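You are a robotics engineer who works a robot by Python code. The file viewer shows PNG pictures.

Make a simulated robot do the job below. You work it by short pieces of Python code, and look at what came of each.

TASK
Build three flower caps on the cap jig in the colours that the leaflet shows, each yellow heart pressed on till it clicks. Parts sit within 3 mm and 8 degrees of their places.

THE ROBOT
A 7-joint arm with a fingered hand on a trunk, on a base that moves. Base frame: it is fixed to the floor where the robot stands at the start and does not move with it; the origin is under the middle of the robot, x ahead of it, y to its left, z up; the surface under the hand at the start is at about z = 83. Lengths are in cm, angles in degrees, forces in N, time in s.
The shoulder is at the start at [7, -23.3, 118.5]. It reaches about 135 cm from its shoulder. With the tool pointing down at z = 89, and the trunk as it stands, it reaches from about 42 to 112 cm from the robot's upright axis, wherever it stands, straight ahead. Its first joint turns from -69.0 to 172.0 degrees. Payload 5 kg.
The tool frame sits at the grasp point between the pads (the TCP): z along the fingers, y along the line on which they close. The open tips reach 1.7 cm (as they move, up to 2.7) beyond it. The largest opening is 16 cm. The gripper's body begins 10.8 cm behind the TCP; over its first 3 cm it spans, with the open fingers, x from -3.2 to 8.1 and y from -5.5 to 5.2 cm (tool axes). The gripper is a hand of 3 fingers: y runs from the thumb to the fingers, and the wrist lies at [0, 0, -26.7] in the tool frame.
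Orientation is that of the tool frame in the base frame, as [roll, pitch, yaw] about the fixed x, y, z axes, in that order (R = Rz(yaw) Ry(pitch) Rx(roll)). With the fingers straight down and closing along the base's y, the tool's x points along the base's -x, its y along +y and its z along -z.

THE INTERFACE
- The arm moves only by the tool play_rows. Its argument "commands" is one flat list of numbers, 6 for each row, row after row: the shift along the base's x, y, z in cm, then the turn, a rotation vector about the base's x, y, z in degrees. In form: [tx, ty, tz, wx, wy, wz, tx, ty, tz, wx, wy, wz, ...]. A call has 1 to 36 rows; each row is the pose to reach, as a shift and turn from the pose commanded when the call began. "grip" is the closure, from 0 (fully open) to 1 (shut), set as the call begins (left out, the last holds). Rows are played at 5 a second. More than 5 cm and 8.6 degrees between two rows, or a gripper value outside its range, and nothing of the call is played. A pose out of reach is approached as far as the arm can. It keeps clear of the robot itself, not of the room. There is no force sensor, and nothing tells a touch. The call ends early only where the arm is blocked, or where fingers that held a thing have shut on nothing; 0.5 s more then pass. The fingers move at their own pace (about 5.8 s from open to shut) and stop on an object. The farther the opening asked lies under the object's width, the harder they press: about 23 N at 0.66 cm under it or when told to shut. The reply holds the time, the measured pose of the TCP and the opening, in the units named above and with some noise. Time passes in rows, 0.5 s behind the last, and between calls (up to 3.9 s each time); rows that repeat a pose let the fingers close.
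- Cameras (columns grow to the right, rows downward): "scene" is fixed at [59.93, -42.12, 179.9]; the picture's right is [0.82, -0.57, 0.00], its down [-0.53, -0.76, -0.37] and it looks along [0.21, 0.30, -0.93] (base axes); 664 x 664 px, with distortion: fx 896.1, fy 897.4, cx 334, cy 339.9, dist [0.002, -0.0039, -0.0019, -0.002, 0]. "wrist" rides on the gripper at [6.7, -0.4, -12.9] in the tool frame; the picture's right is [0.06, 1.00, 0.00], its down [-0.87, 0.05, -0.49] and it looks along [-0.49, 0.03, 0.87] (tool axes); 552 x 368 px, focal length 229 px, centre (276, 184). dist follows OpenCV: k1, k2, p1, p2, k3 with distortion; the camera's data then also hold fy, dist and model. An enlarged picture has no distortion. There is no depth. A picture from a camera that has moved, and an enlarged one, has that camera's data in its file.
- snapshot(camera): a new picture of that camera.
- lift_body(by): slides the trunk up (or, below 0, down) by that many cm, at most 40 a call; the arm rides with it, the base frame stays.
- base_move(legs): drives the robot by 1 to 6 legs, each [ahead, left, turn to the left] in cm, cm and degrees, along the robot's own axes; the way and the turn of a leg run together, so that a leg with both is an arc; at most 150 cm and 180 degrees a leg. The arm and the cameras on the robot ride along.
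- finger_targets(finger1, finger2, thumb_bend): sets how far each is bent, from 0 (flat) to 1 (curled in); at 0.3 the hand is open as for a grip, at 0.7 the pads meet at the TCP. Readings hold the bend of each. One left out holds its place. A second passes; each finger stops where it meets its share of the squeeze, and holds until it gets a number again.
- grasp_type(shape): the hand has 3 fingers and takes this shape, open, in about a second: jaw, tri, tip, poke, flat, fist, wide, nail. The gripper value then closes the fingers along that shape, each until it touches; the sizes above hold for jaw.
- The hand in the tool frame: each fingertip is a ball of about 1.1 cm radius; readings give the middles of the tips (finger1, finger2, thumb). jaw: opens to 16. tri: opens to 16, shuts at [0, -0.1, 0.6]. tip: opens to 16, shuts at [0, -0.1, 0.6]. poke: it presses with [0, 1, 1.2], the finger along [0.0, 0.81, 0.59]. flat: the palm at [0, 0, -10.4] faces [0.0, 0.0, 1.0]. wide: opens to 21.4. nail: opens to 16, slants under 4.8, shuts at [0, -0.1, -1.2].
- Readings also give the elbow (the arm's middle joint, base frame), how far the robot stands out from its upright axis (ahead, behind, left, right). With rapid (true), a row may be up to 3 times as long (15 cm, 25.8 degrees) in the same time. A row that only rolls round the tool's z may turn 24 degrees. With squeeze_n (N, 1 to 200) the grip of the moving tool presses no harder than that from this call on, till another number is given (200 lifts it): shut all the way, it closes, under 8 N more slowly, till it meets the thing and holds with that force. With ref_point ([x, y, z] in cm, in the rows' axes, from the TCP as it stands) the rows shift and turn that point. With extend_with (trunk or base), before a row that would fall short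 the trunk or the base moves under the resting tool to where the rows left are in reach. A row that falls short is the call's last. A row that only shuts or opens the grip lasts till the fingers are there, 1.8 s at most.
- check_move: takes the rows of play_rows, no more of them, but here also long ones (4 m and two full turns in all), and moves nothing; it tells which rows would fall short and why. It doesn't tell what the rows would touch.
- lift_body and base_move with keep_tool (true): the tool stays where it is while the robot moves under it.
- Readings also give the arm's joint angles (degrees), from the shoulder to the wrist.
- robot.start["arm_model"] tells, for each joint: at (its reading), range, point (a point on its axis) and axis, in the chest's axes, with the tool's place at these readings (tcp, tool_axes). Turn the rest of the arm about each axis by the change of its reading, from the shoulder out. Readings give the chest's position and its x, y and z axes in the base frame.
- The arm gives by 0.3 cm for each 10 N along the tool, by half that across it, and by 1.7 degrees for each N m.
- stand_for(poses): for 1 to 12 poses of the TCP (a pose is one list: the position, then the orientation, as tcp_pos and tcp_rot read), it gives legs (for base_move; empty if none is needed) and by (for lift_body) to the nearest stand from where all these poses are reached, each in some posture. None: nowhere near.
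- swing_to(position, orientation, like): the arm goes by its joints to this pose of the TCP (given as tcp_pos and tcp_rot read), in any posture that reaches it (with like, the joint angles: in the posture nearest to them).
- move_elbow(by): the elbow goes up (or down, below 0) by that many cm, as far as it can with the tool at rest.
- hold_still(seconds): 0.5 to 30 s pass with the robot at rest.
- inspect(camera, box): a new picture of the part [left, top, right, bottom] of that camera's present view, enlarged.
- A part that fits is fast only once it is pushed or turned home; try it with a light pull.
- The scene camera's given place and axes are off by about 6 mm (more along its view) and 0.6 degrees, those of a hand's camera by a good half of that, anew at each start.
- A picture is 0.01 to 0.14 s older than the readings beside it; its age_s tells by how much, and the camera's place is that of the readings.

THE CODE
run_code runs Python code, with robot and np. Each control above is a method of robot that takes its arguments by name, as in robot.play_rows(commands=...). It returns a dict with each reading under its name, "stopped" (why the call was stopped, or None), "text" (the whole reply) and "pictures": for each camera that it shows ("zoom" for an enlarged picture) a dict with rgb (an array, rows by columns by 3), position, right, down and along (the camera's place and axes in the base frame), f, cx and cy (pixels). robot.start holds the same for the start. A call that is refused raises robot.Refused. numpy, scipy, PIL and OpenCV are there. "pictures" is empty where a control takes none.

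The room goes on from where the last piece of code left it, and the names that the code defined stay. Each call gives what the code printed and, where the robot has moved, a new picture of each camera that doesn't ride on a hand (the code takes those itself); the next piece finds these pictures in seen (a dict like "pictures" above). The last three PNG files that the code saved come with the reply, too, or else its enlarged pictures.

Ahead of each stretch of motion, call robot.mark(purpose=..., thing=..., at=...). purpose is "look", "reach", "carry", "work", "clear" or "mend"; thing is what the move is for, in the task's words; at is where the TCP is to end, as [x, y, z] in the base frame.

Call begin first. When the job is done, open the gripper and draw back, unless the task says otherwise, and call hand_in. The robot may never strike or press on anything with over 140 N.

Request:
begin()

```text
The code runs in /workdir/runs/start0.
clock: 0.0
tcp_pos: [67.34, 17.25, 105.89]
tcp_rot: [179.9, 0.0, 180.0]
opening: 16.01
shape: jaw
bend: [0.3, 0.3, 0.3]
fingertips: [[1.5, 8.97, 0.72], [-1.47, 8.96, 0.69], [-0.02, -9.18, 0.51]]
joint angles: [117.3, 5.3, -96.2, 95.6, -83.7, 26.5, 90.3]
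elbow: [57.09, -24.81, 143.79]
trunk travel left (down, up): [-57.5, 36.5]
robot x, y, heading: [0.3, -0.26, 0.1]
stands out: [72.3, 28.0, 28.0, 32.4]
chest position: [0.55, -0.13, 118.44]
chest axes: [[1.0, 0.0, -0.0047], [0.0, 1.0, 0.0013], [0.0047, -0.0013, 1.0]]
at 0 s; pictures: scene
```

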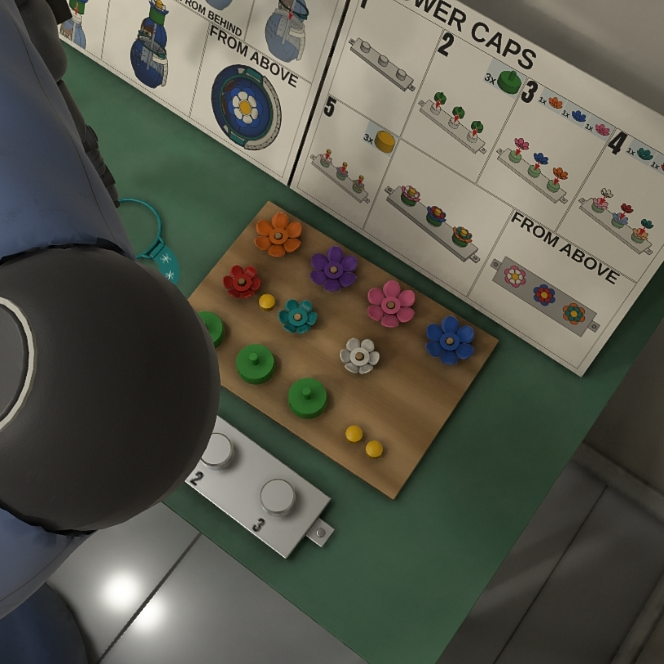

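```python
from PIL import Image
import cv2, json
print({k:(v if k!='pictures' else list(v.keys())) for k,v in robot.start.items()})
def save(p,name):
    Image.fromarray(np.asarray(p['rgb']).astype(np.uint8)).save(name)
r=robot.inspect(camera='scene',box=[300,0,664,364]); save(r['pictures']['zoom'],'a.png'); print({k:v for k,v in r['pictures']['zoom'].items() if k!='rgb'}, r['pictures']['zoom']['rgb'].shape)
r=robot.inspect(camera='scene',box=[170,180,510,520]); save(r['pictures']['zoom'],'b.png')
r=robot.snapshot(camera='wrist'); save(r['pictures']['wrist'],'c.png'); print({k:v for k,v in r['pictures']['wrist'].items() if k!='rgb'})
```

```text
{'stopped': None, 'text': 'clock: 0.0\ntcp_pos: [67.34, 17.25, 105.89]\ntcp_rot: [179.9, 0.0, 180.0]\nopening: 16.01\nshape: jaw\nbend: [0.3, 0.3, 0.3]\nfingertips: [[1.5, 8.97, 0.72], [-1.47, 8.96, 0.69], [-0.02, -9.18, 0.51]]\njoint angles: [117.3, 5.3, -96.2, 95.6, -83.7, 26.5, 90.3]\nelbow: [57.09, -24.81, 143.79]\ntrunk travel left (down, up): [-57.5, 36.5]\nrobot x, y, heading: [0.3, -0.26, 0.1]\nstands out: [72.3, 28.0, 28.0, 32.4]\nchest position: [0.55, -0.13, 118.44]\nchest axes: [[1.0, 0.0, -0.0047], [0.0, 1.0, 0.0013], [0.0047, -0.0013, 1.0]]', 'clock': 0.0, 'tcp_pos': [67.34, 17.25, 105.89], 'tcp_rot': [179.9, 0.0, 180.0], 'opening': 16.01, 'shape': 'jaw', 'bend': [0.3, 0.3, 0.3], 'fingertips': [[1.5, 8.97, 0.72], [-1.47, 8.96, 0.69], [-0.02, -9.18, 0.51]], 'joint angles': [117.3, 5.3, -96.2, 95.6, -83.7, 26.5, 90.3], 'elbow': [57.09, -24.81, 143.79], 'trunk travel left (down, up)': [-57.5, 36.5], 'robot x, y, heading': [0.3, -0.26, 0.1], 'stands out': [72.3, 28.0, 28.0, 32.4], 'chest position': [0.55, -0.13, 118.44], 'chest axes': [[1.0, 0.0, -0.0047], [0.0, 1.0, 0.0013], [0.0047, -0.0013, 1.0]], 'pictures': ['scene',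 'wrist'], 'arm_model': {'at': [117.33, 5.29, -96.18, 95.63, -83.71, 26.51, 90.35], 'range': [[-66.0, 170.0], [-23.0, 147.0], [-147.0, 147.0], [2.0, 144.0], [-84.0, 84.0], [-115.0, 115.0], [-172.0, 172.0]], 'point': [[6.44, -14.37, 0.1], [6.44, -23.16, 0.12], [21.31, -24.71, 7.89], [56.49, -24.57, 25.83], [61.71, 17.62, 23.32], [65.99, 17.63, 14.93], [66.03, 17.62, 9.43]], 'axis': [[0.0, -1.0, 0.0013], [0.4633, -0.0012, -0.8862], [0.8824, -0.0915, 0.4615], [-0.4518, 0.1084, 0.8855], [0.891, 0.0061, 0.4539], [-0.006, 1.0, -0.0016], [0.0085, -0.0016, -1.0]], 'slides': [False, False, False, False, False, False, False], 'tcp': [66.21, 17.59, -11.74], 'tool_axes': [[-1.0, 0.0, -0.0085], [0.0001, 1.0, -0.0016], [0.0085, -0.0016, -1.0]]}}
{'position': array([ 59.93, -42.12, 179.9 ]), 'right': array([ 0.8191, -0.5737,  0.    ]), 'down': array([-0.533 , -0.7609, -0.3701]), 'along': array([ 0.2123,  0.3031, -0.929 ]), 'f': 1631.4, 'cx': 61.8, 'cy': 617.5, 'age_s': 0.022} (664, 664, 3)
{'position': array([ 60.57,  16.93, 118.94]), 'right': array([-0.0626,  0.9981, -0.    ]), 'down': array([0.8697, 0.0546, 0.4907]), 'along': array([ 0.4897,  0.0307, -0.8713]), 'f': 229.0, 'cx': 276.0, 'cy': 184.0, 'age_s': 0.034}
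at 0 s; pictures: a.png, b.png, c.png
```

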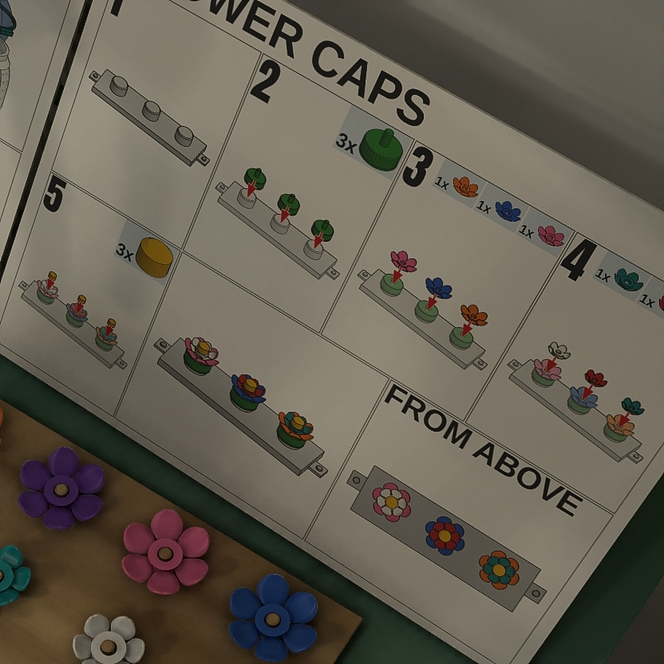

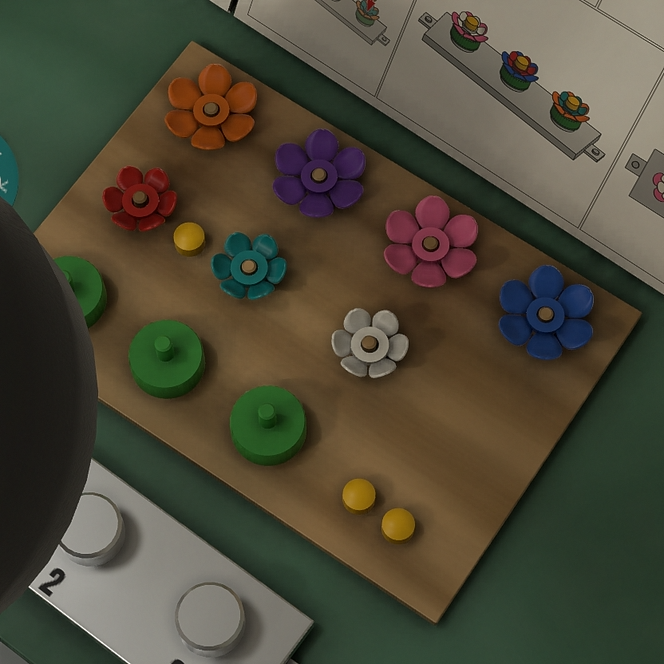

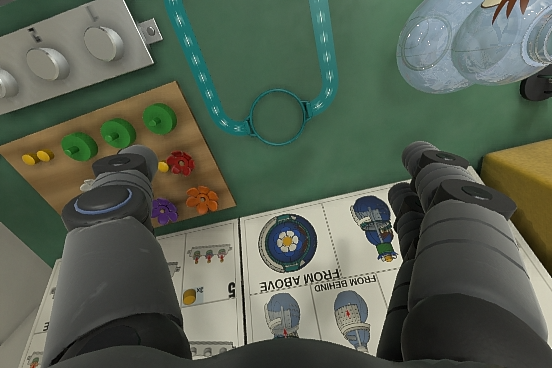

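```python
def zoom(box,cam='scene',name=None):
    r=robot.inspect(camera=cam,box=[float(b) for b in box]); p=r['pictures']['zoom']
    if name: save(p,name)
    return p
def tile(ps,name,cols=2):
    ims=[np.asarray(p['rgb'] if isinstance(p,dict) else p).astype(np.uint8) for p in ps]
    h=max(i.shape[0] for i in ims); w=max(i.shape[1] for i in ims)
    rows=(len(ims)+cols-1)//cols
    out=np.zeros((rows*h,cols*w,3),np.uint8)
    for k,i in enumerate(ims):
        out[(k//cols)*h:(k//cols)*h+i.shape[0],(k%cols)*w:(k%cols)*w+i.shape[1]]=i
    Image.fromarray(out).save(name)
tile([zoom([485,235,605,355]),zoom([378,170,488,280])],'a.png')
tile([zoom([335,20,425,110]),zoom([410,75,500,165]),zoom([490,120,580,210]),zoom([570,175,660,265])],'b.png')
tile([zoom([300,120,400,220]),zoom([195,50,305,160])],'c.png')
```

```text
at 0 s; pictures: a.png, b.png, c.png
```

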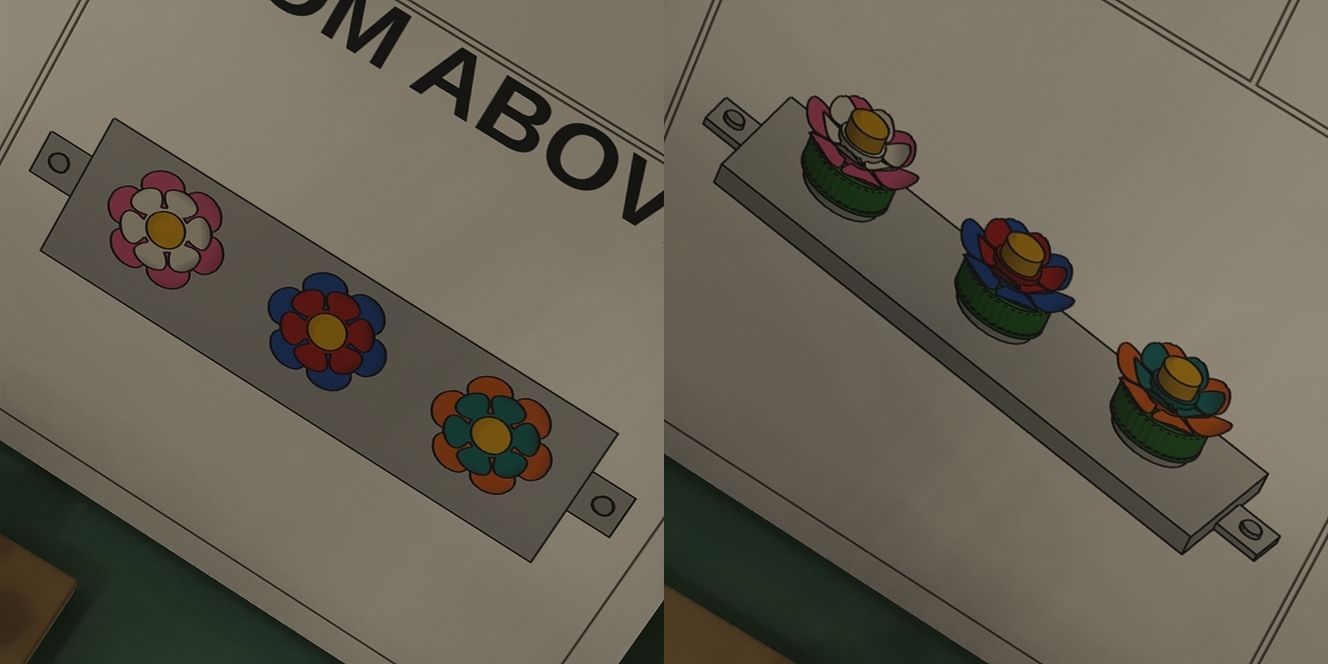

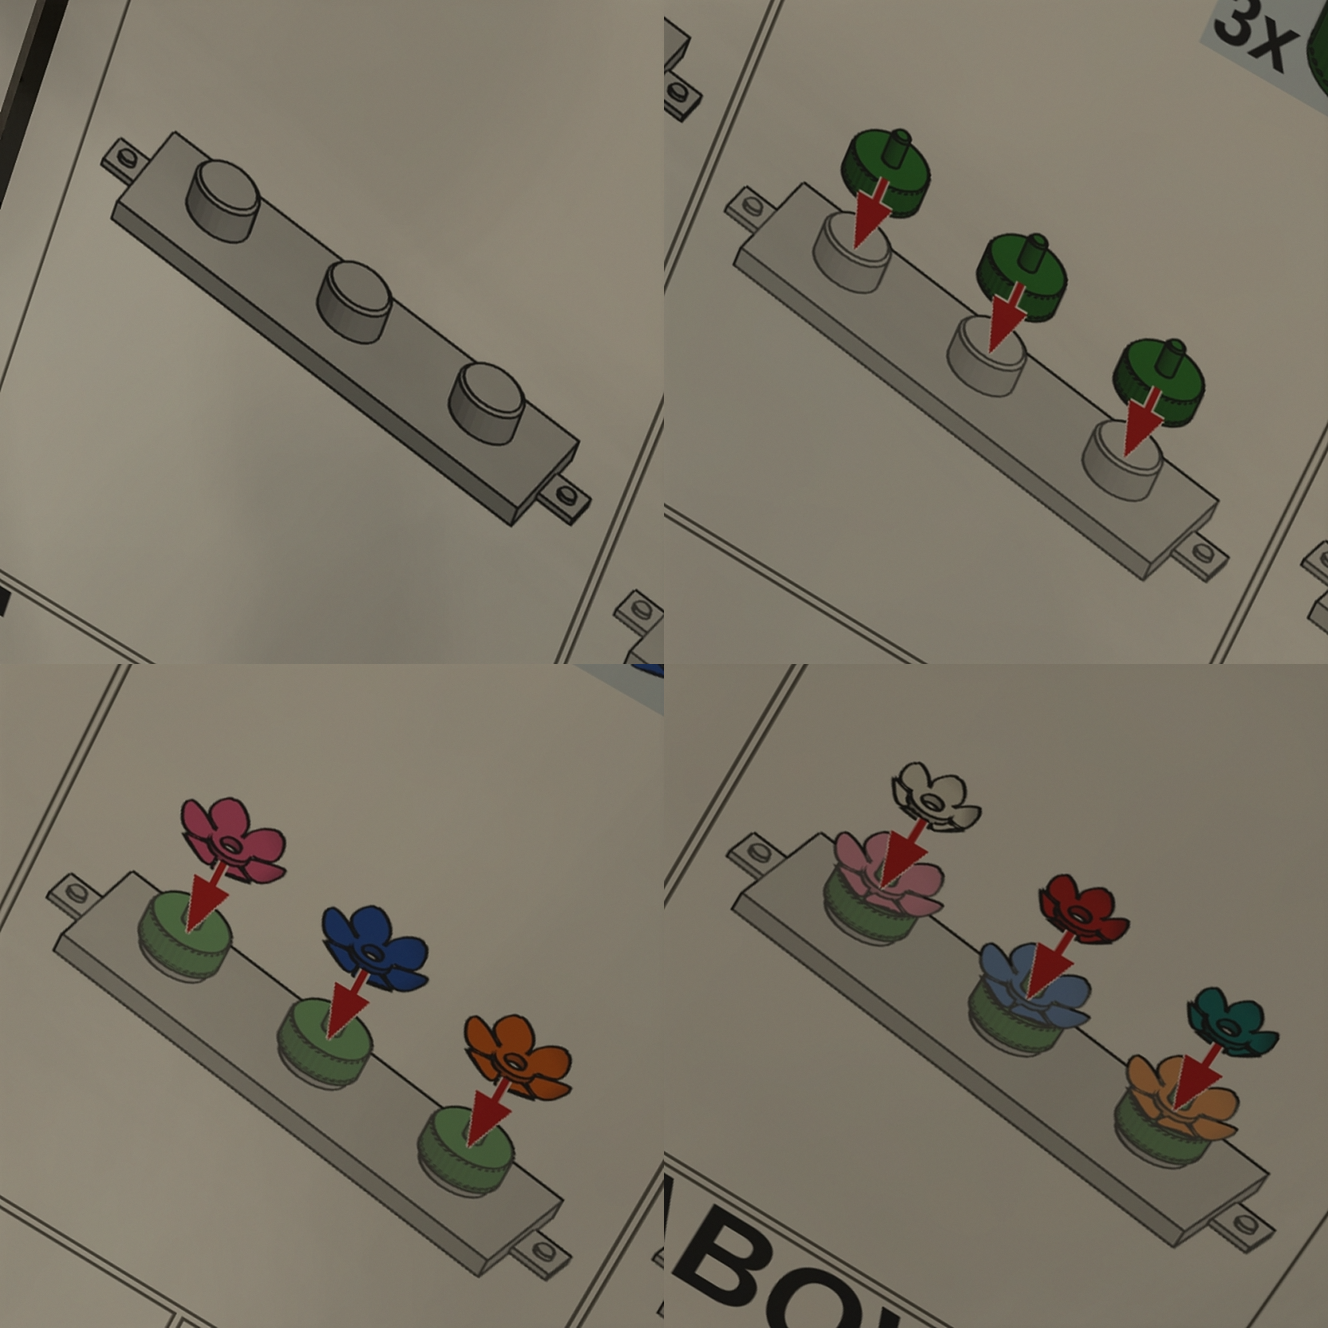

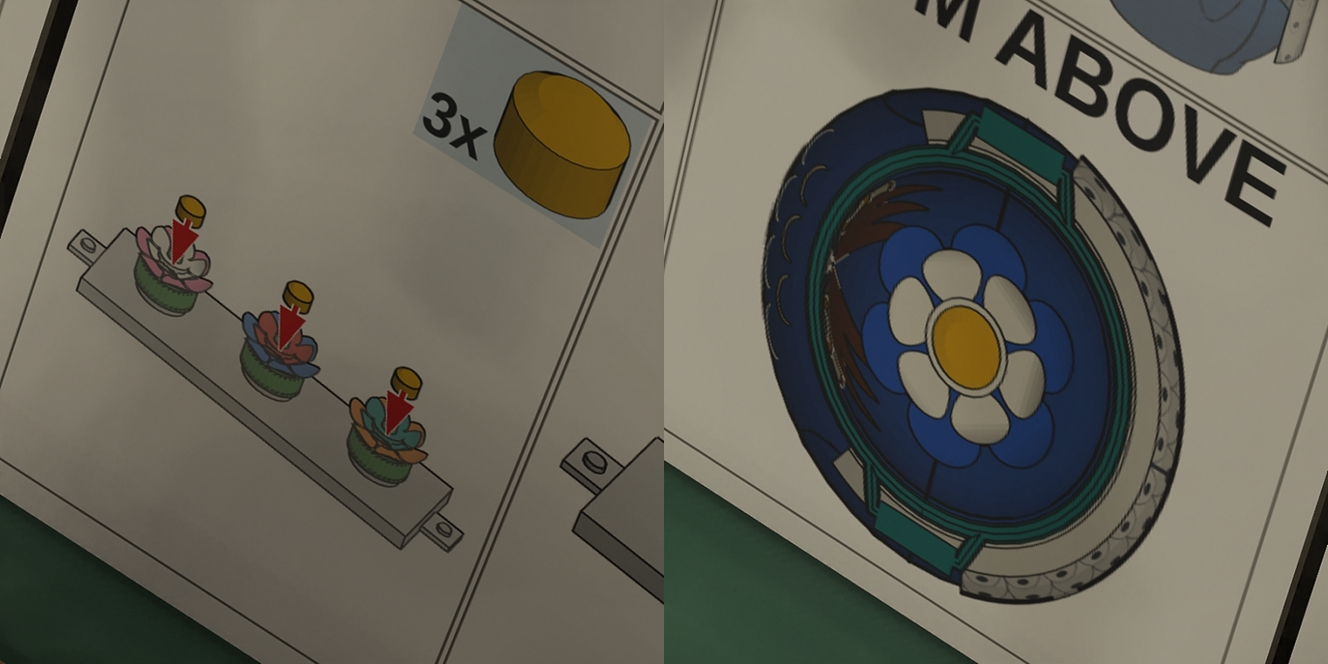

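```python
tile([zoom([225,330,335,440]),zoom([325,265,435,375]),zoom([215,205,325,315]),zoom([190,420,340,570])],'a.png')
W1=zoom([0,0,180,120],'wrist');W2=zoom([10,80,190,200],'wrist');W3=zoom([120,140,255,230],'wrist');W4=zoom([95,95,187,156.3],'wrist')
tile([W1,W2,W3,W4],'b.png')
print(W1['rgb'].shape)
```

```text
(368, 552, 3)
at 0 s; pictures: a.png, b.png
```

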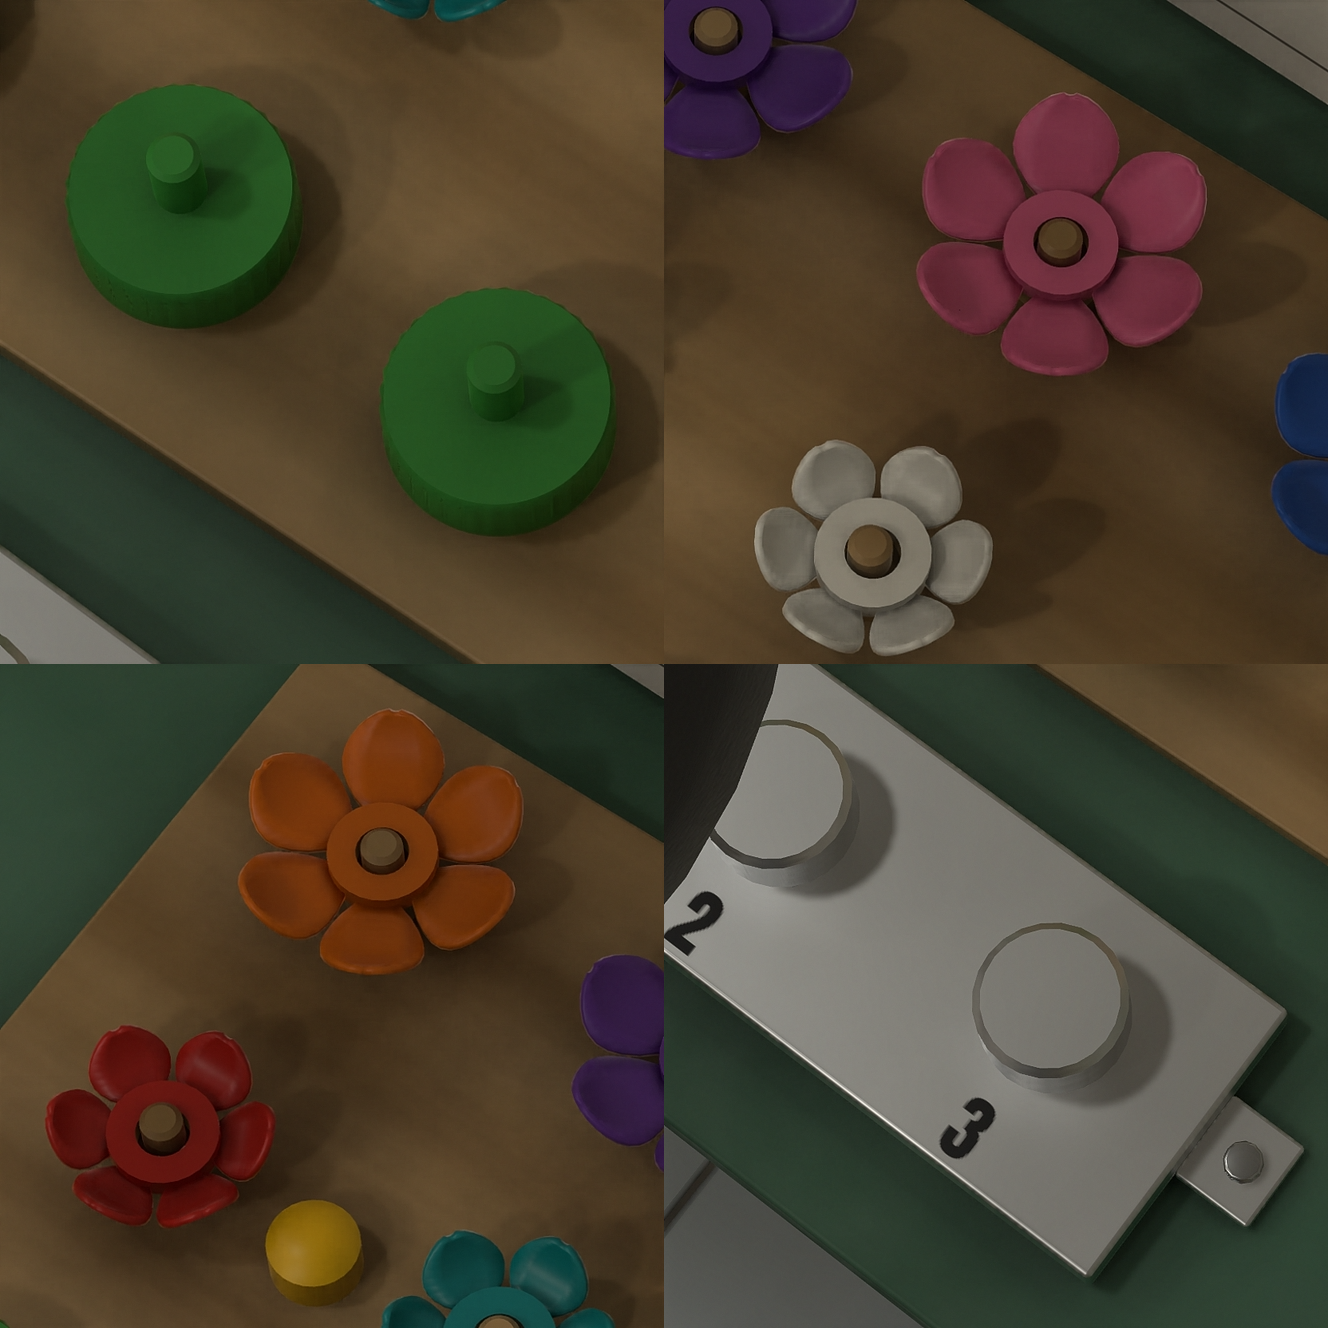

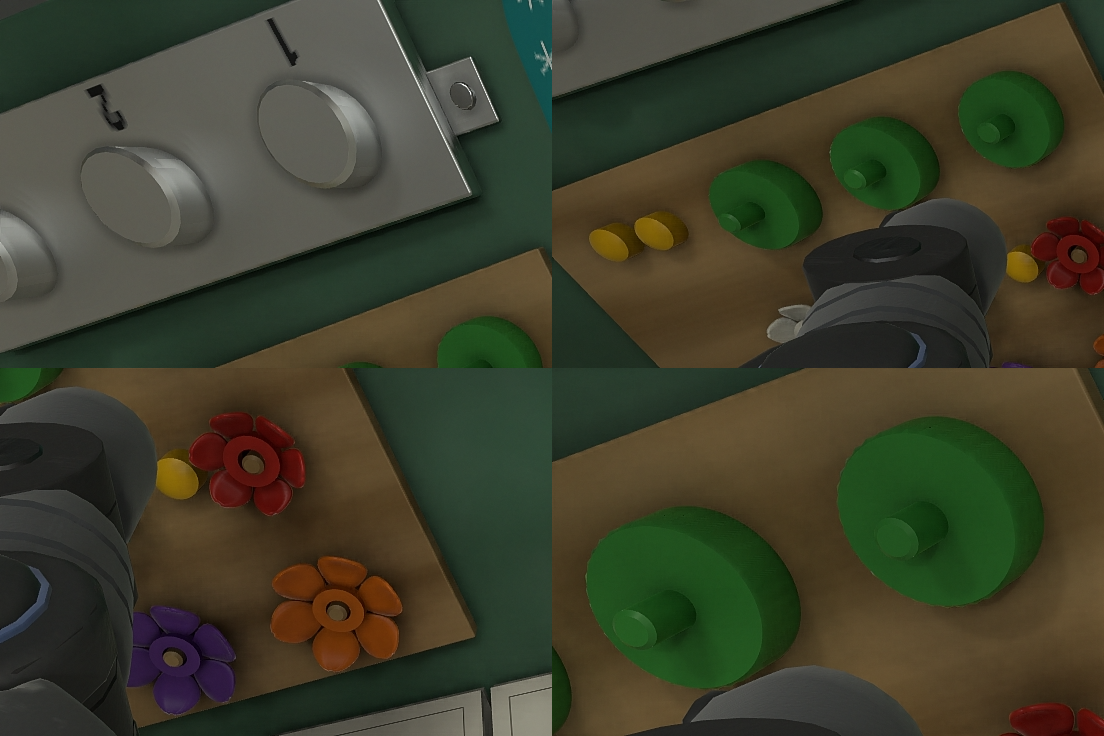

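```python
from scipy.spatial.transform import Rotation as Rot
from scipy.optimize import least_squares
def ray(p,u,v):
    d=np.array(p['along'])+np.array(p['right'])*(u-p['cx'])/p['f']+np.array(p['down'])*(v-p['cy'])/p['f']
    return np.array(p['position'],float),d/np.linalg.norm(d)
def onz(p,u,v,z):
    o,d=ray(p,u,v); return o+d*(z-o[2])/d[2]
def proj(p,X):
    X=np.asarray(X,float)-np.array(p['position']); z=X@np.array(p['along'])
    return np.stack([p['cx']+p['f']*(X@np.array(p['right']))/z,p['cy']+p['f']*(X@np.array(p['down']))/z],-1)
def tri(rays):
    A=np.zeros((3,3));b=np.zeros(3)
    for o,d in rays:
        M=np.eye(3)-np.outer(d,d);A+=M;b+=M@o
    X=np.linalg.solve(A,b)
    return X,[np.linalg.norm(np.cross(X-o,d)) for o,d in rays]
np.set_printoptions(precision=3,suppress=True,linewidth=160)
S1=zoom([225,330,335,440]);S2=zoom([325,265,435,375]);S3=zoom([215,205,325,315]);S4=zoom([190,420,340,570])
for n,a,b in [('cap2 stem top',(S1,173,157),(W4,634-552,628-368)),('cap3 stem top',(S1,494,366),(W2,729-552,224)),
  ('cap2 top',(S1,180,190),(W4,675-552,606-368)),
  ('orange peg',(S3,381,848-664),(W3,336,613-368)),('red peg',(S3,161,1123-664),(W3,252,465-368)),('purple peg',(S2,715-664,29),(W3,172,660-368)),
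  ('post2',(S4,779-664,792-664+0),(W1,125,200)),('heart1',(S3,313,1243-664),(W3,176,479-368))]:
    print(n,tri([ray(*a),ray(*b)]))
S0=robot.start['pictures']['scene'];W0=robot.start['pictures']['wrist']
print({k:v for k,v in S0.items() if k!='rgb'})
print('board corner',tri([ray(S0,269,201),ray(W3,474,637-368)]))
for n,(u,v) in dict(b1=(269,201),b2=(498,341),b3=(395,498),j1=(331,499),j2=(287,557),l1=(290,186),l2=(582,376),t1=(165,503),t2=(370,663),t3=(580,445)).items(): print(n,onz(S0,u,v,83.5))
```

```text
cap2 stem top (array([73.056, -7.666, 85.349]), [np.float64(0.05599986895549958), np.float64(0.0559998689555147)])
cap3 stem top (array([ 75.691, -14.542,  85.581]), [np.float64(0.1388190095263193), np.float64(0.13881900952631612)])
cap2 top (array([73.031, -7.676, 83.623]), [np.float64(0.04914003317295828), np.float64(0.049140033172999566)])
orange peg (array([84.523,  4.627, 83.326]), [np.float64(0.28496040547525636), np.float64(0.2849604054752506)])
red peg (array([77.462,  1.904, 83.354]), [np.float64(0.1594911162202609), np.float64(0.1594911162202603)])
purple peg (array([87.363, -3.105, 83.616]), [np.float64(0.3347000257667803), np.float64(0.3347000257667714)])
post2 (array([ 63.752, -14.165,  84.719]), [np.float64(0.056908368624687636), np.float64(0.05690836862468805)])
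heart1 (array([78.628, -1.7  , 82.691]), [np.float64(0.17234112290222053), np.float64(0.17234112290222459)])
{'position': array([ 59.93, -42.12, 179.9 ]), 'right': array([ 0.819, -0.574,  0.   ]), 'down': array([-0.533, -0.761, -0.37 ]), 'along': array([ 0.212,  0.303, -0.929]), 'f': 896.1, 'cx': 334.0, 'cy': 339.9, 'fy': 897.4, 'dist': array([ 0.002, -0.004, -0.002, -0.002,  0.   ]), 'model': 'radial', 'age_s': 0.022}
board corner (array([86.863, 10.46 , 81.28 ]), [np.float64(0.3270871045921856), np.float64(0.32708710459221)])
b1 [85.976  9.049 83.5  ]
b2 [ 97.429 -21.67   83.5  ]
b3 [ 76.802 -29.535  83.5  ]
j1 [ 71.068 -25.652  83.5  ]
j2 [ 63.735 -28.034  83.5  ]
l1 [89.294  9.336 83.5  ]
l2 [102.57  -30.511  83.5  ]
t1 [ 56.138 -15.726  83.5  ]
t2 [ 64.741 -41.603  83.5  ]
t3 [ 97.071 -36.532  83.5  ]
at 0 s; pictures: 022_zoom.png, 023_zoom.png, 024_zoom.png
```

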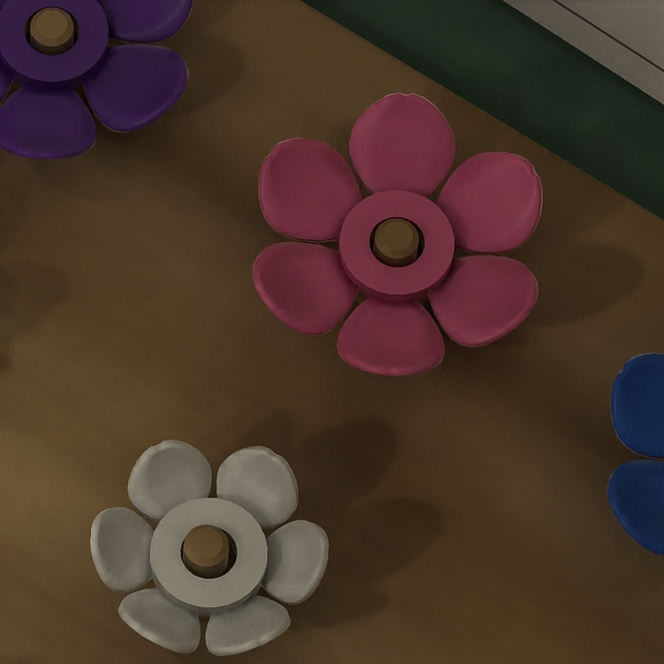

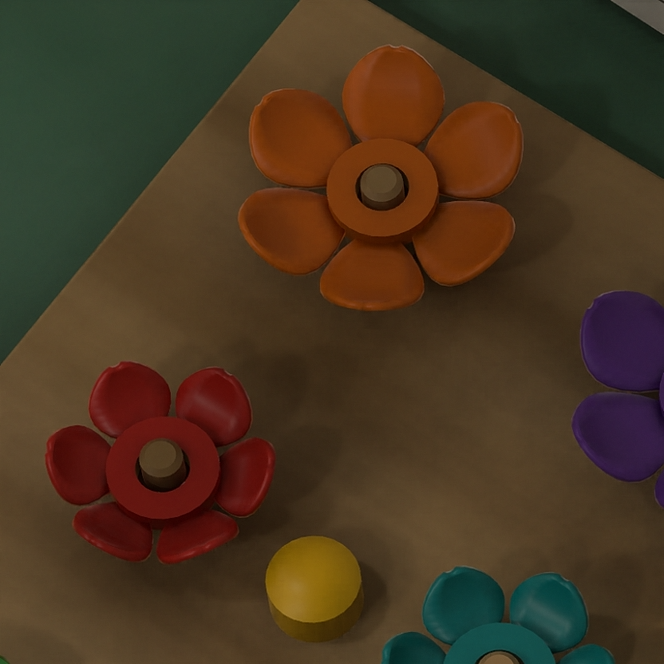

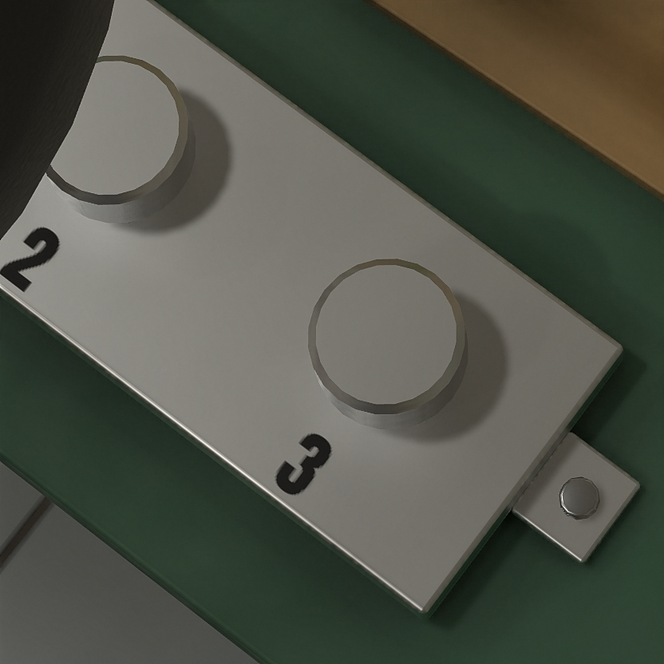

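```python
def topview(p,z,c,ang,half,res=30):
    # image up = direction ang, image left = ang+90
    n=[int(2*h*res) for h in half]
    a=np.radians(ang);U=np.array([np.cos(a),np.sin(a),0]);V=np.array([-np.sin(a),np.cos(a),0])
    jj,ii=np.meshgrid(np.arange(n[0]),np.arange(n[1]))
    X=np.array([c[0],c[1],z])+((n[1]/2-ii)/res)[...,None]*U+((n[0]/2-jj)/res)[...,None]*V
    uv=proj(p,X).astype(np.float32)
    return cv2.remap(np.asarray(p['rgb']).astype(np.uint8),uv[...,0]-.5,uv[...,1]-.5,cv2.INTER_CUBIC)
SA=zoom([150,180,530,560])
a=onz(S4,622,348,82.3);b=onz(S4,150,2,82.3);c=onz(S4,425,611,82.3);d=onz(S4,0,284,82.3)
print(np.degrees(np.arctan2(*(b-a)[1::-1])),np.degrees(np.arctan2(*(d-c)[1::-1])),np.degrees(np.arctan2(*(a-c)[1::-1])),np.linalg.norm(a-c))
Image.fromarray(np.clip(topview(SA,83.4,(78,-10),20,(22,20),26)*1.5,0,255).astype(np.uint8)).save('a.png')
L=zoom([485,235,605,355])
src=np.float32([[114,118],[618,433],[531,562],[40,250]]);dst=np.float32([[50,50],[1300,50],[1300,450],[50,450]])
H=cv2.getPerspectiveTransform(src,dst)
Image.fromarray(np.clip(cv2.warpPerspective(np.asarray(L['rgb']).astype(np.uint8),H,(1350,500))*1.7,0,255).astype(np.uint8)).save('b.png')
print('leaflet',tri([ray(S0,245,107),ray(W0,288,241)]),tri([ray(S0,287,185),ray(W0,241,218)]),tri([ray(S0,385,141),ray(W0,189,297)]))
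tile([zoom([40,130,220,250],'wrist'),zoom([370,130,550,250],'wrist'),zoom([0,128,360,368],'wrist'),zoom([192,128,552,368],'wrist')],'c.png')
```

```text
108.6266123364109 108.34665963107491 18.356118054940822 7.962519372616878
leaflet (array([90.43 , 20.801, 86.613]), [np.float64(0.4340674248400265), np.float64(0.4340674248400451)]) (array([90.164, 11.354, 80.858]), [np.float64(0.3450582542554862), np.float64(0.34505825425546766)]) (array([99.085,  3.446, 92.816]), [np.float64(0.43925683723849923), np.float64(0.4392568372384854)])
at 0 s; pictures: a.png, b.png, c.png
```

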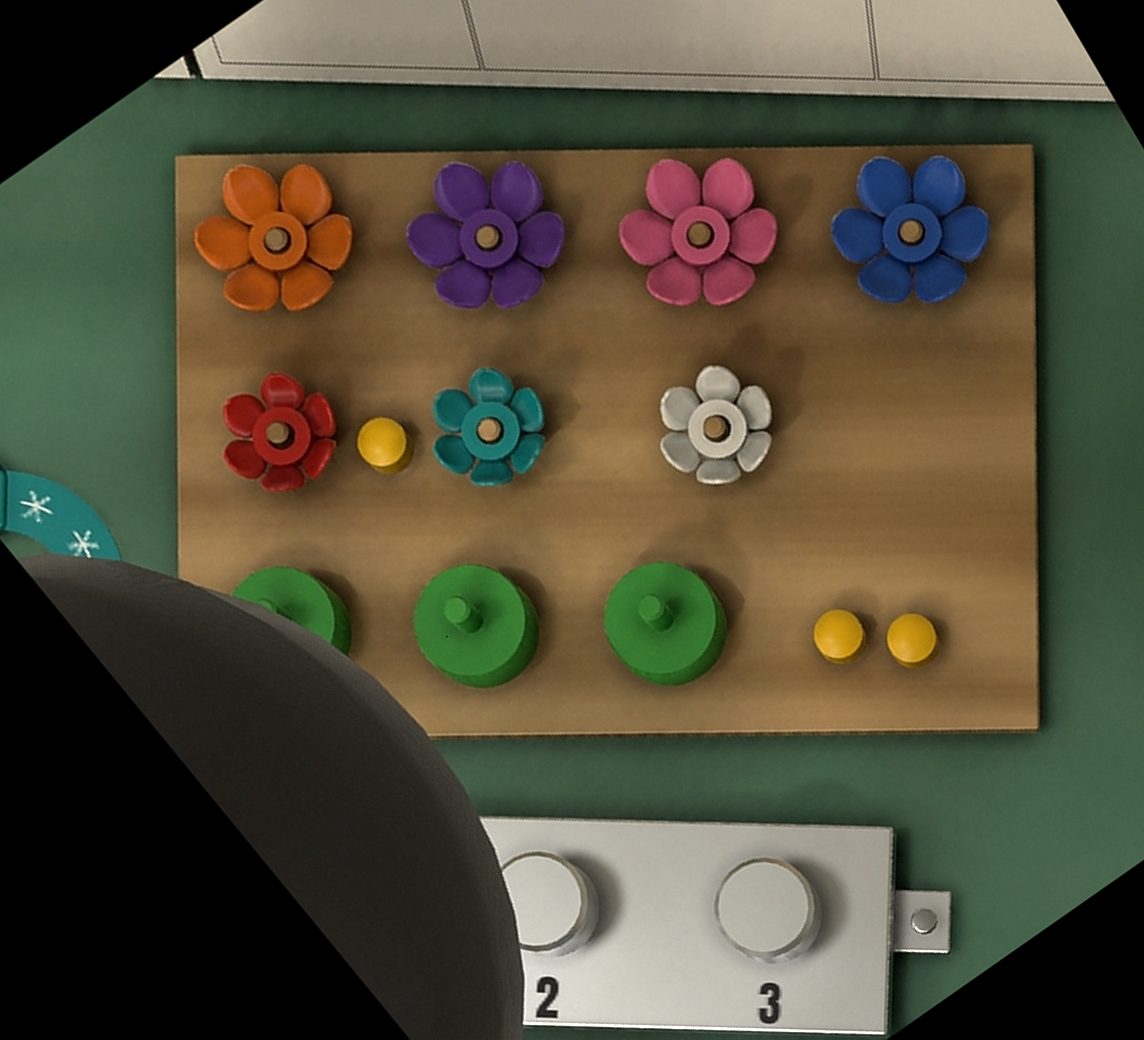

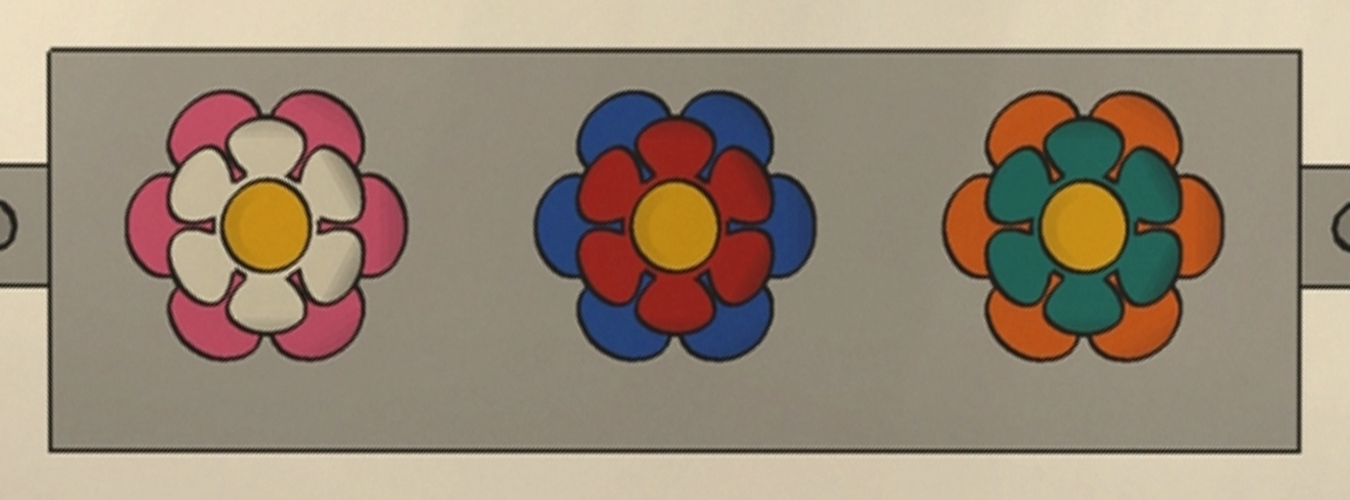

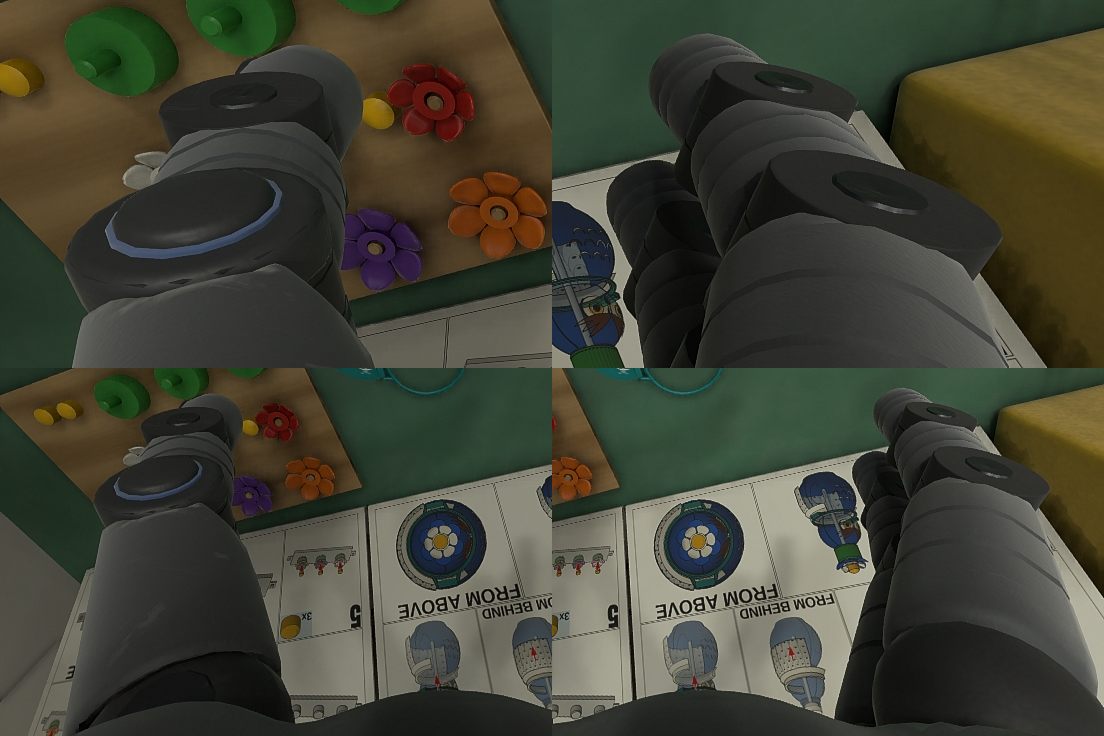

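```python
def fromtop(px,py,z0=83.4,z=None):
    a=np.radians(20);U=np.array([np.cos(a),np.sin(a),0]);V=np.array([-np.sin(a),np.cos(a),0])
    X=np.array([78,-10,z0])+(520-py)/26*U+(572-px)/26*V
    if z is None: return X
    return onz(SA,*proj(SA,X),z)
OBJ=dict(orange=fromtop(276,238),purple=fromtop(487,236),pink=fromtop(698,233),blue=fromtop(910,231),red=fromtop(278,432),teal=fromtop(489,428),white=fromtop(715,427),
 h1=fromtop(382,441,z=82.6),h2=fromtop(839,634,z=82.6),h3=fromtop(912,638,z=82.6),cap2=fromtop(472,621),cap3=fromtop(661,619))
OBJ['cap1']=2*OBJ['cap2']-OBJ['cap3']
OBJ['post2']=fromtop(538,902,z=84.7);OBJ['post3']=fromtop(764,907,z=84.7);OBJ['post1']=2*OBJ['post2']-OBJ['post3']
for k,v in OBJ.items(): print(k,v)
CMD=dict(p=np.array(robot.start['tcp_pos'],float),R=Rot.from_euler('xyz',[180,0,180],degrees=True))
def Ryaw(psi): return Rot.from_euler('xyz',[180,0,180+psi],degrees=True)
def rows_for(poses):
    out=[]
    for p,R in poses: out+=list(np.asarray(p)-CMD['p'])+list((R*CMD['R'].inv()).as_rotvec(degrees=True))
    return [float(x) for x in out]
poses=[(OBJ[k]+[0,0,dz],Ryaw(-39.5)) for k,dz in [('cap1',8),('cap1',0),('post1',1),('cap3',0),('post3',1),('pink',1),('blue',1),('post2',2),('orange',1),('post3',2),('h3',0)]]
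print(robot.check_move(commands=rows_for(poses))['text'])
for i in range(4):
    r=robot.snapshot(camera='wrist');print(r.get('tcp_pos'),r.get('tcp_rot'),r['pictures']['wrist']['position'],r['pictures']['wrist']['along'],r.get('clock'))
VIEWS=[]
def wz(X,wcm=8,W=None):
    W=W or robot.snapshot(camera='wrist')['pictures']['wrist']
    u,v=proj(W,X);d=(np.asarray(X)-W['position'])@W['along']
    if d<3 or not(5<u<547 and 5<v<363): return None
    h=max(61.4,min(368,wcm*229/d));w=h*1.5
    l=np.clip(u-w/2,0,552-w);t=np.clip(v-h/2,0,368-h)
    return zoom([l,t,l+w,t+h],'wrist')
def sz(X,wpx=111):
    u,v=proj(S0,X);l=np.clip(u-wpx/2,0,664-wpx);t=np.clip(v-wpx/2,0,664-wpx)
    return zoom([l,t,l+wpx,t+wpx])
def survey(names,wcm=7):
    r=robot.snapshot(camera='wrist');W=r['pictures']['wrist']
    V=dict(W=W,cmd=dict(CMD),z={})
    for n in names:
        p=wz(OBJ[n],wcm,W)
        if p is not None: V['z'][n]=p
    VIEWS.append(V);return V
V=survey(list(OBJ));print(list(V['z']))
SZ0={n:sz(OBJ[n]) for n in OBJ}
save(V['W'],'a.png')
```

```text
orange [84.298  4.408 83.4  ]
purple [87.146 -3.192 83.4  ]
pink [ 90.03  -10.779  83.4  ]
blue [ 92.891 -18.414  83.4  ]
red [77.313  1.783 83.4  ]
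teal [80.233 -5.79  83.4  ]
white [ 83.242 -13.945  83.4  ]
h1 [78.506 -1.766 82.6  ]
h2 [ 77.535 -20.979  82.6  ]
h3 [ 78.357 -23.693  82.6  ]
cap2 [73.034 -7.714 83.4  ]
cap3 [ 75.593 -14.519  83.4  ]
cap1 [70.476 -0.91  83.4  ]
post2 [ 63.692 -14.182  84.7  ]
post3 [ 66.447 -22.304  84.7  ]
post1 [60.937 -6.059 84.7  ]
every row is in reach
fingertips at the last pose, as now bent (base frame): [[82.7, -15.6, 82.2], [85.0, -17.5, 82.2], [72.3, -30.6, 82.4]]
None None [ 60.57  16.93 118.94] [ 0.49   0.031 -0.871] None
None None [ 60.57  16.93 118.94] [ 0.49   0.031 -0.871] None
None None [ 60.57  16.93 118.94] [ 0.49   0.031 -0.871] None
None None [ 60.57  16.93 118.94] [ 0.49   0.031 -0.871] None
['orange', 'purple', 'pink', 'blue', 'red', 'teal', 'white', 'h1', 'h2', 'h3', 'cap2', 'cap3', 'cap1', 'post2', 'post1']
at 0 s; pictures: scene, a.png
```

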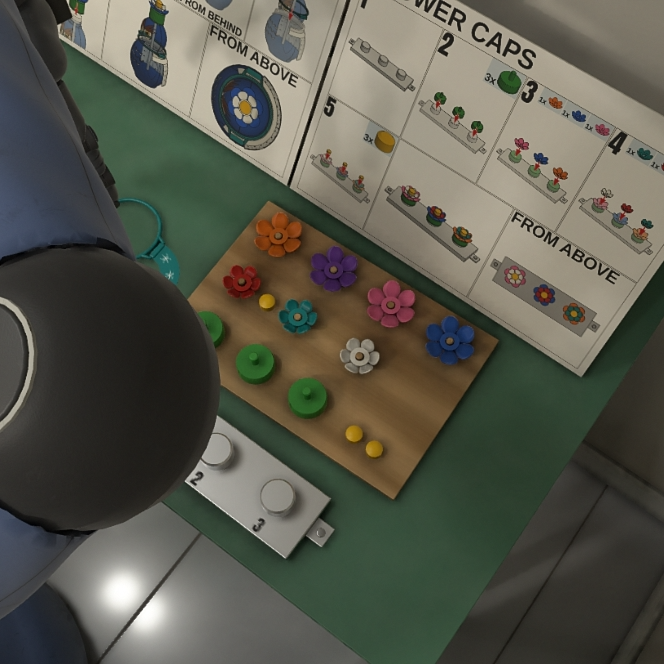

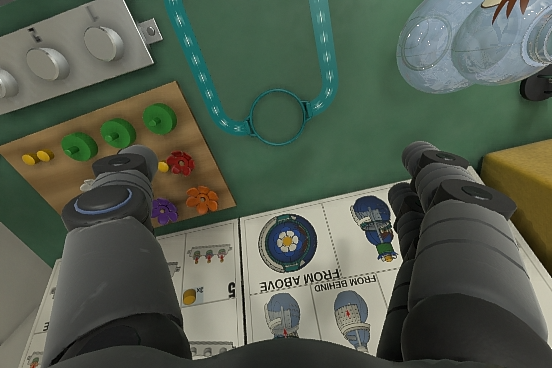

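```python
from scipy.spatial.transform import Slerp
LAST={}
def report(r):
    LAST.clear();LAST.update(r)
    Rm=Rot.from_euler('xyz',r['tcp_rot'],degrees=True)
    print('t',r['clock'],'stopped',r['stopped'],'tcp',r['tcp_pos'],'err',np.array(r['tcp_pos'])-CMD['p'],'roterr',(Rm*CMD['R'].inv()).as_rotvec(degrees=True),'\n open',r['opening'],'bend',r['bend'],'tips',r['fingertips'],'\n q',r['joint angles'],'elbow',r['elbow'],'chest',r['chest position'])
def play(poses,**kw):
    r=robot.play_rows(commands=rows_for(poses),**kw)
    CMD['p']=np.array(poses[-1][0],float);CMD['R']=poses[-1][1]
    report(r)
    if r['stopped']: print(r['text'])
    return r
def path(wps,R=None,vmax=16,rad=3.0,T=None,rspan=(0,1)):
    P=[CMD['p'].copy()]+[np.array(w,float) for w in wps]
    pts=[P[0]]
    for i in range(1,len(P)-1):
        a,b,c=P[i-1],P[i],P[i+1];la=np.linalg.norm(a-b);lc=np.linalg.norm(c-b)
        ra=min(rad,la*.5);rc=min(rad,lc*.5)
        A=b+(a-b)/la*ra;C=b+(c-b)/lc*rc
        pts+=[(1-t)**2*A+2*t*(1-t)*b+t*t*C for t in np.linspace(0,1,12)]
    pts.append(P[-1]);pts=np.array(pts)
    s=np.r_[0,np.cumsum(np.linalg.norm(np.diff(pts,axis=0),axis=1))];Ln=s[-1]
    R=CMD['R'] if R is None else R
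    ang=np.degrees((R*CMD['R'].inv()).magnitude())
    n=max(2,int(np.ceil(max(1.5*Ln/vmax*5,1.5*ang/7.5/(rspan[1]-rspan[0]),(T or 0)*5))))
    n=min(n,36)
    t=np.arange(1,n+1)/n;f=3*t**2-2*t**3
    sl=Slerp([0,1],Rot.concatenate([CMD['R'],R]))
    return [(np.array([np.interp(k*Ln,s,pts[:,j]) for j in range(3)]),sl(np.clip((k-rspan[0])/(rspan[1]-rspan[0]),0,1))) for k in f]
def go(wps,R=None,vmax=16,rad=3.0,T=None,rspan=(0,1),**kw):
    return play(path(wps,R,vmax,rad,T,rspan),**kw)
def L3(x): return [round(float(a),2) for a in x]
robot.mark(purpose='reach',thing='green cap 1',at=L3(OBJ['cap1']+[0,0,0.2]))
r=go([OBJ['cap1']+[0,0,12],OBJ['cap1']+[0,0,8]],Ryaw(-39.5),T=3.2,grip=0.66)
print(list(r['pictures']))
V=survey(list(OBJ));print(list(V['z']))
save(V['W'],'a.png');tile(list(V['z'].values()),'b.png',3)
```

```text
t 4.3 stopped None tcp [70.38, -0.65, 91.82] err [-0.096  0.26   0.42 ] roterr [-0.282 -0.027 -0.   ] 
 open 5.47 bend [0.57, 0.57, 0.56] tips [[1.55, 3.61, 0.57], [-1.51, 3.74, 0.63], [-0.05, -3.93, 0.51]] 
 q [116.4, 19.8, -113.9, 108.6, -68.8, 18.6, 126.6] elbow [56.2, -39.5, 141.31] chest [0.57, -0.36, 118.5]
[]
['orange', 'purple', 'pink', 'blue', 'red', 'teal', 'white', 'h1', 'h2', 'h3', 'cap2', 'cap3', 'cap1', 'post2', 'post3', 'post1']
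at 4 s; pictures: scene, a.png
```

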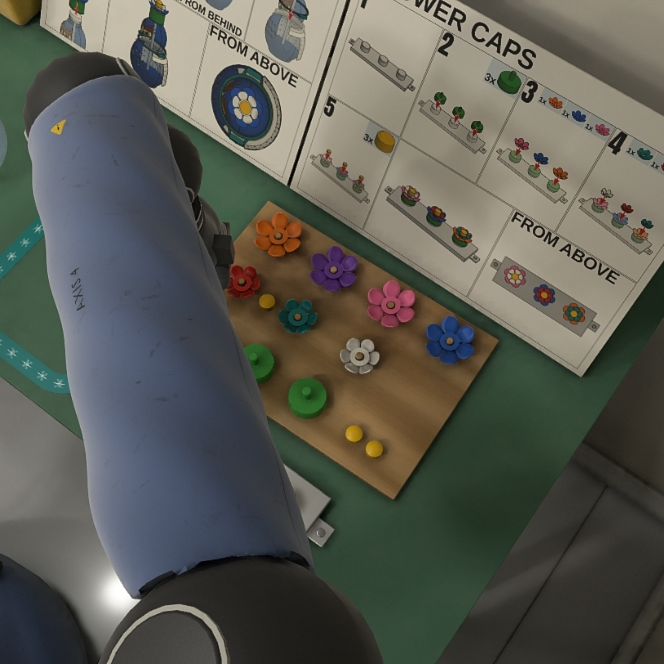

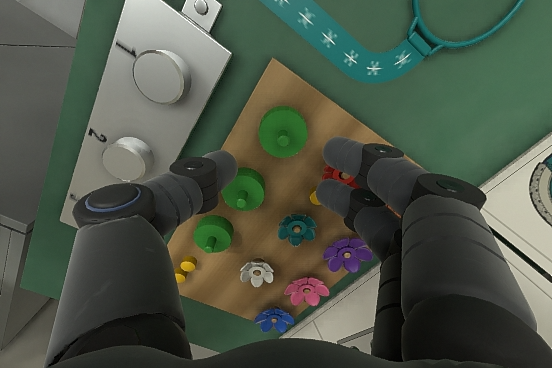

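```python
def tool_from_cam(W):
    Rc=np.array([W['right'],W['down'],W['along']]).T
    Rt=Rc@RC0.T
    return np.array(W['position'])-Rt@PC0,Rot.from_matrix(Rt)
R0=Rot.from_euler('xyz',robot.start['tcp_rot'],degrees=True).as_matrix()
RC0=R0.T@np.array([W0['right'],W0['down'],W0['along']]).T;PC0=R0.T@(W0['position']-np.array(robot.start['tcp_pos']))
print(PC0,RC0)
def now():
    W=robot.snapshot(camera='wrist')['pictures']['wrist'];p,R=tool_from_cam(W)
    print('now',p,'err',p-CMD['p'],(R*CMD['R'].inv()).as_rotvec(degrees=True));return p,R
p,R=tool_from_cam(V['W']);print(p,R.as_euler('xyz',degrees=True))
for n,z in V['z'].items(): print(n,z['position'],z['along'])
now()
tile([V['z'][k] for k in ['cap1','cap3','post1','post2','pink','blue','purple','teal','white','h2','red','cap2']],'b.png',3)
```

```text
[  6.77   -0.297 -13.051] [[ 0.063 -0.87  -0.49 ]
 [ 0.998  0.055  0.029]
 [ 0.002 -0.491  0.871]]
[70.302 -0.777 91.694] [179.938   0.288 140.502]
orange [ 64.83   3.33 104.71] [ 0.4   -0.291 -0.869]
purple [ 64.83   3.33 104.71] [ 0.4   -0.291 -0.869]
pink [ 64.83   3.33 104.71] [ 0.4   -0.291 -0.869]
blue [ 64.83   3.33 104.71] [ 0.4   -0.291 -0.869]
red [ 64.83   3.33 104.71] [ 0.4   -0.291 -0.869]
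teal [ 64.83   3.33 104.71] [ 0.4   -0.291 -0.869]
white [ 64.83   3.33 104.71] [ 0.4   -0.291 -0.869]
h1 [ 64.83   3.33 104.71] [ 0.4   -0.291 -0.869]
h2 [ 64.83   3.33 104.71] [ 0.4   -0.291 -0.869]
h3 [ 64.83   3.33 104.71] [ 0.4   -0.291 -0.869]
cap2 [ 64.83   3.33 104.71] [ 0.4   -0.291 -0.869]
cap3 [ 64.83   3.33 104.71] [ 0.4   -0.291 -0.869]
cap1 [ 64.83   3.33 104.71] [ 0.4   -0.291 -0.869]
post2 [ 64.83   3.33 104.71] [ 0.4   -0.291 -0.869]
post3 [ 64.83   3.33 104.71] [ 0.4   -0.291 -0.869]
post1 [ 64.83   3.33 104.71] [ 0.4   -0.291 -0.869]
now [70.302 -0.777 91.694] err [-0.174  0.133  0.294] [-0.135 -0.262  0.002]
at 4 s; pictures: b.png
```

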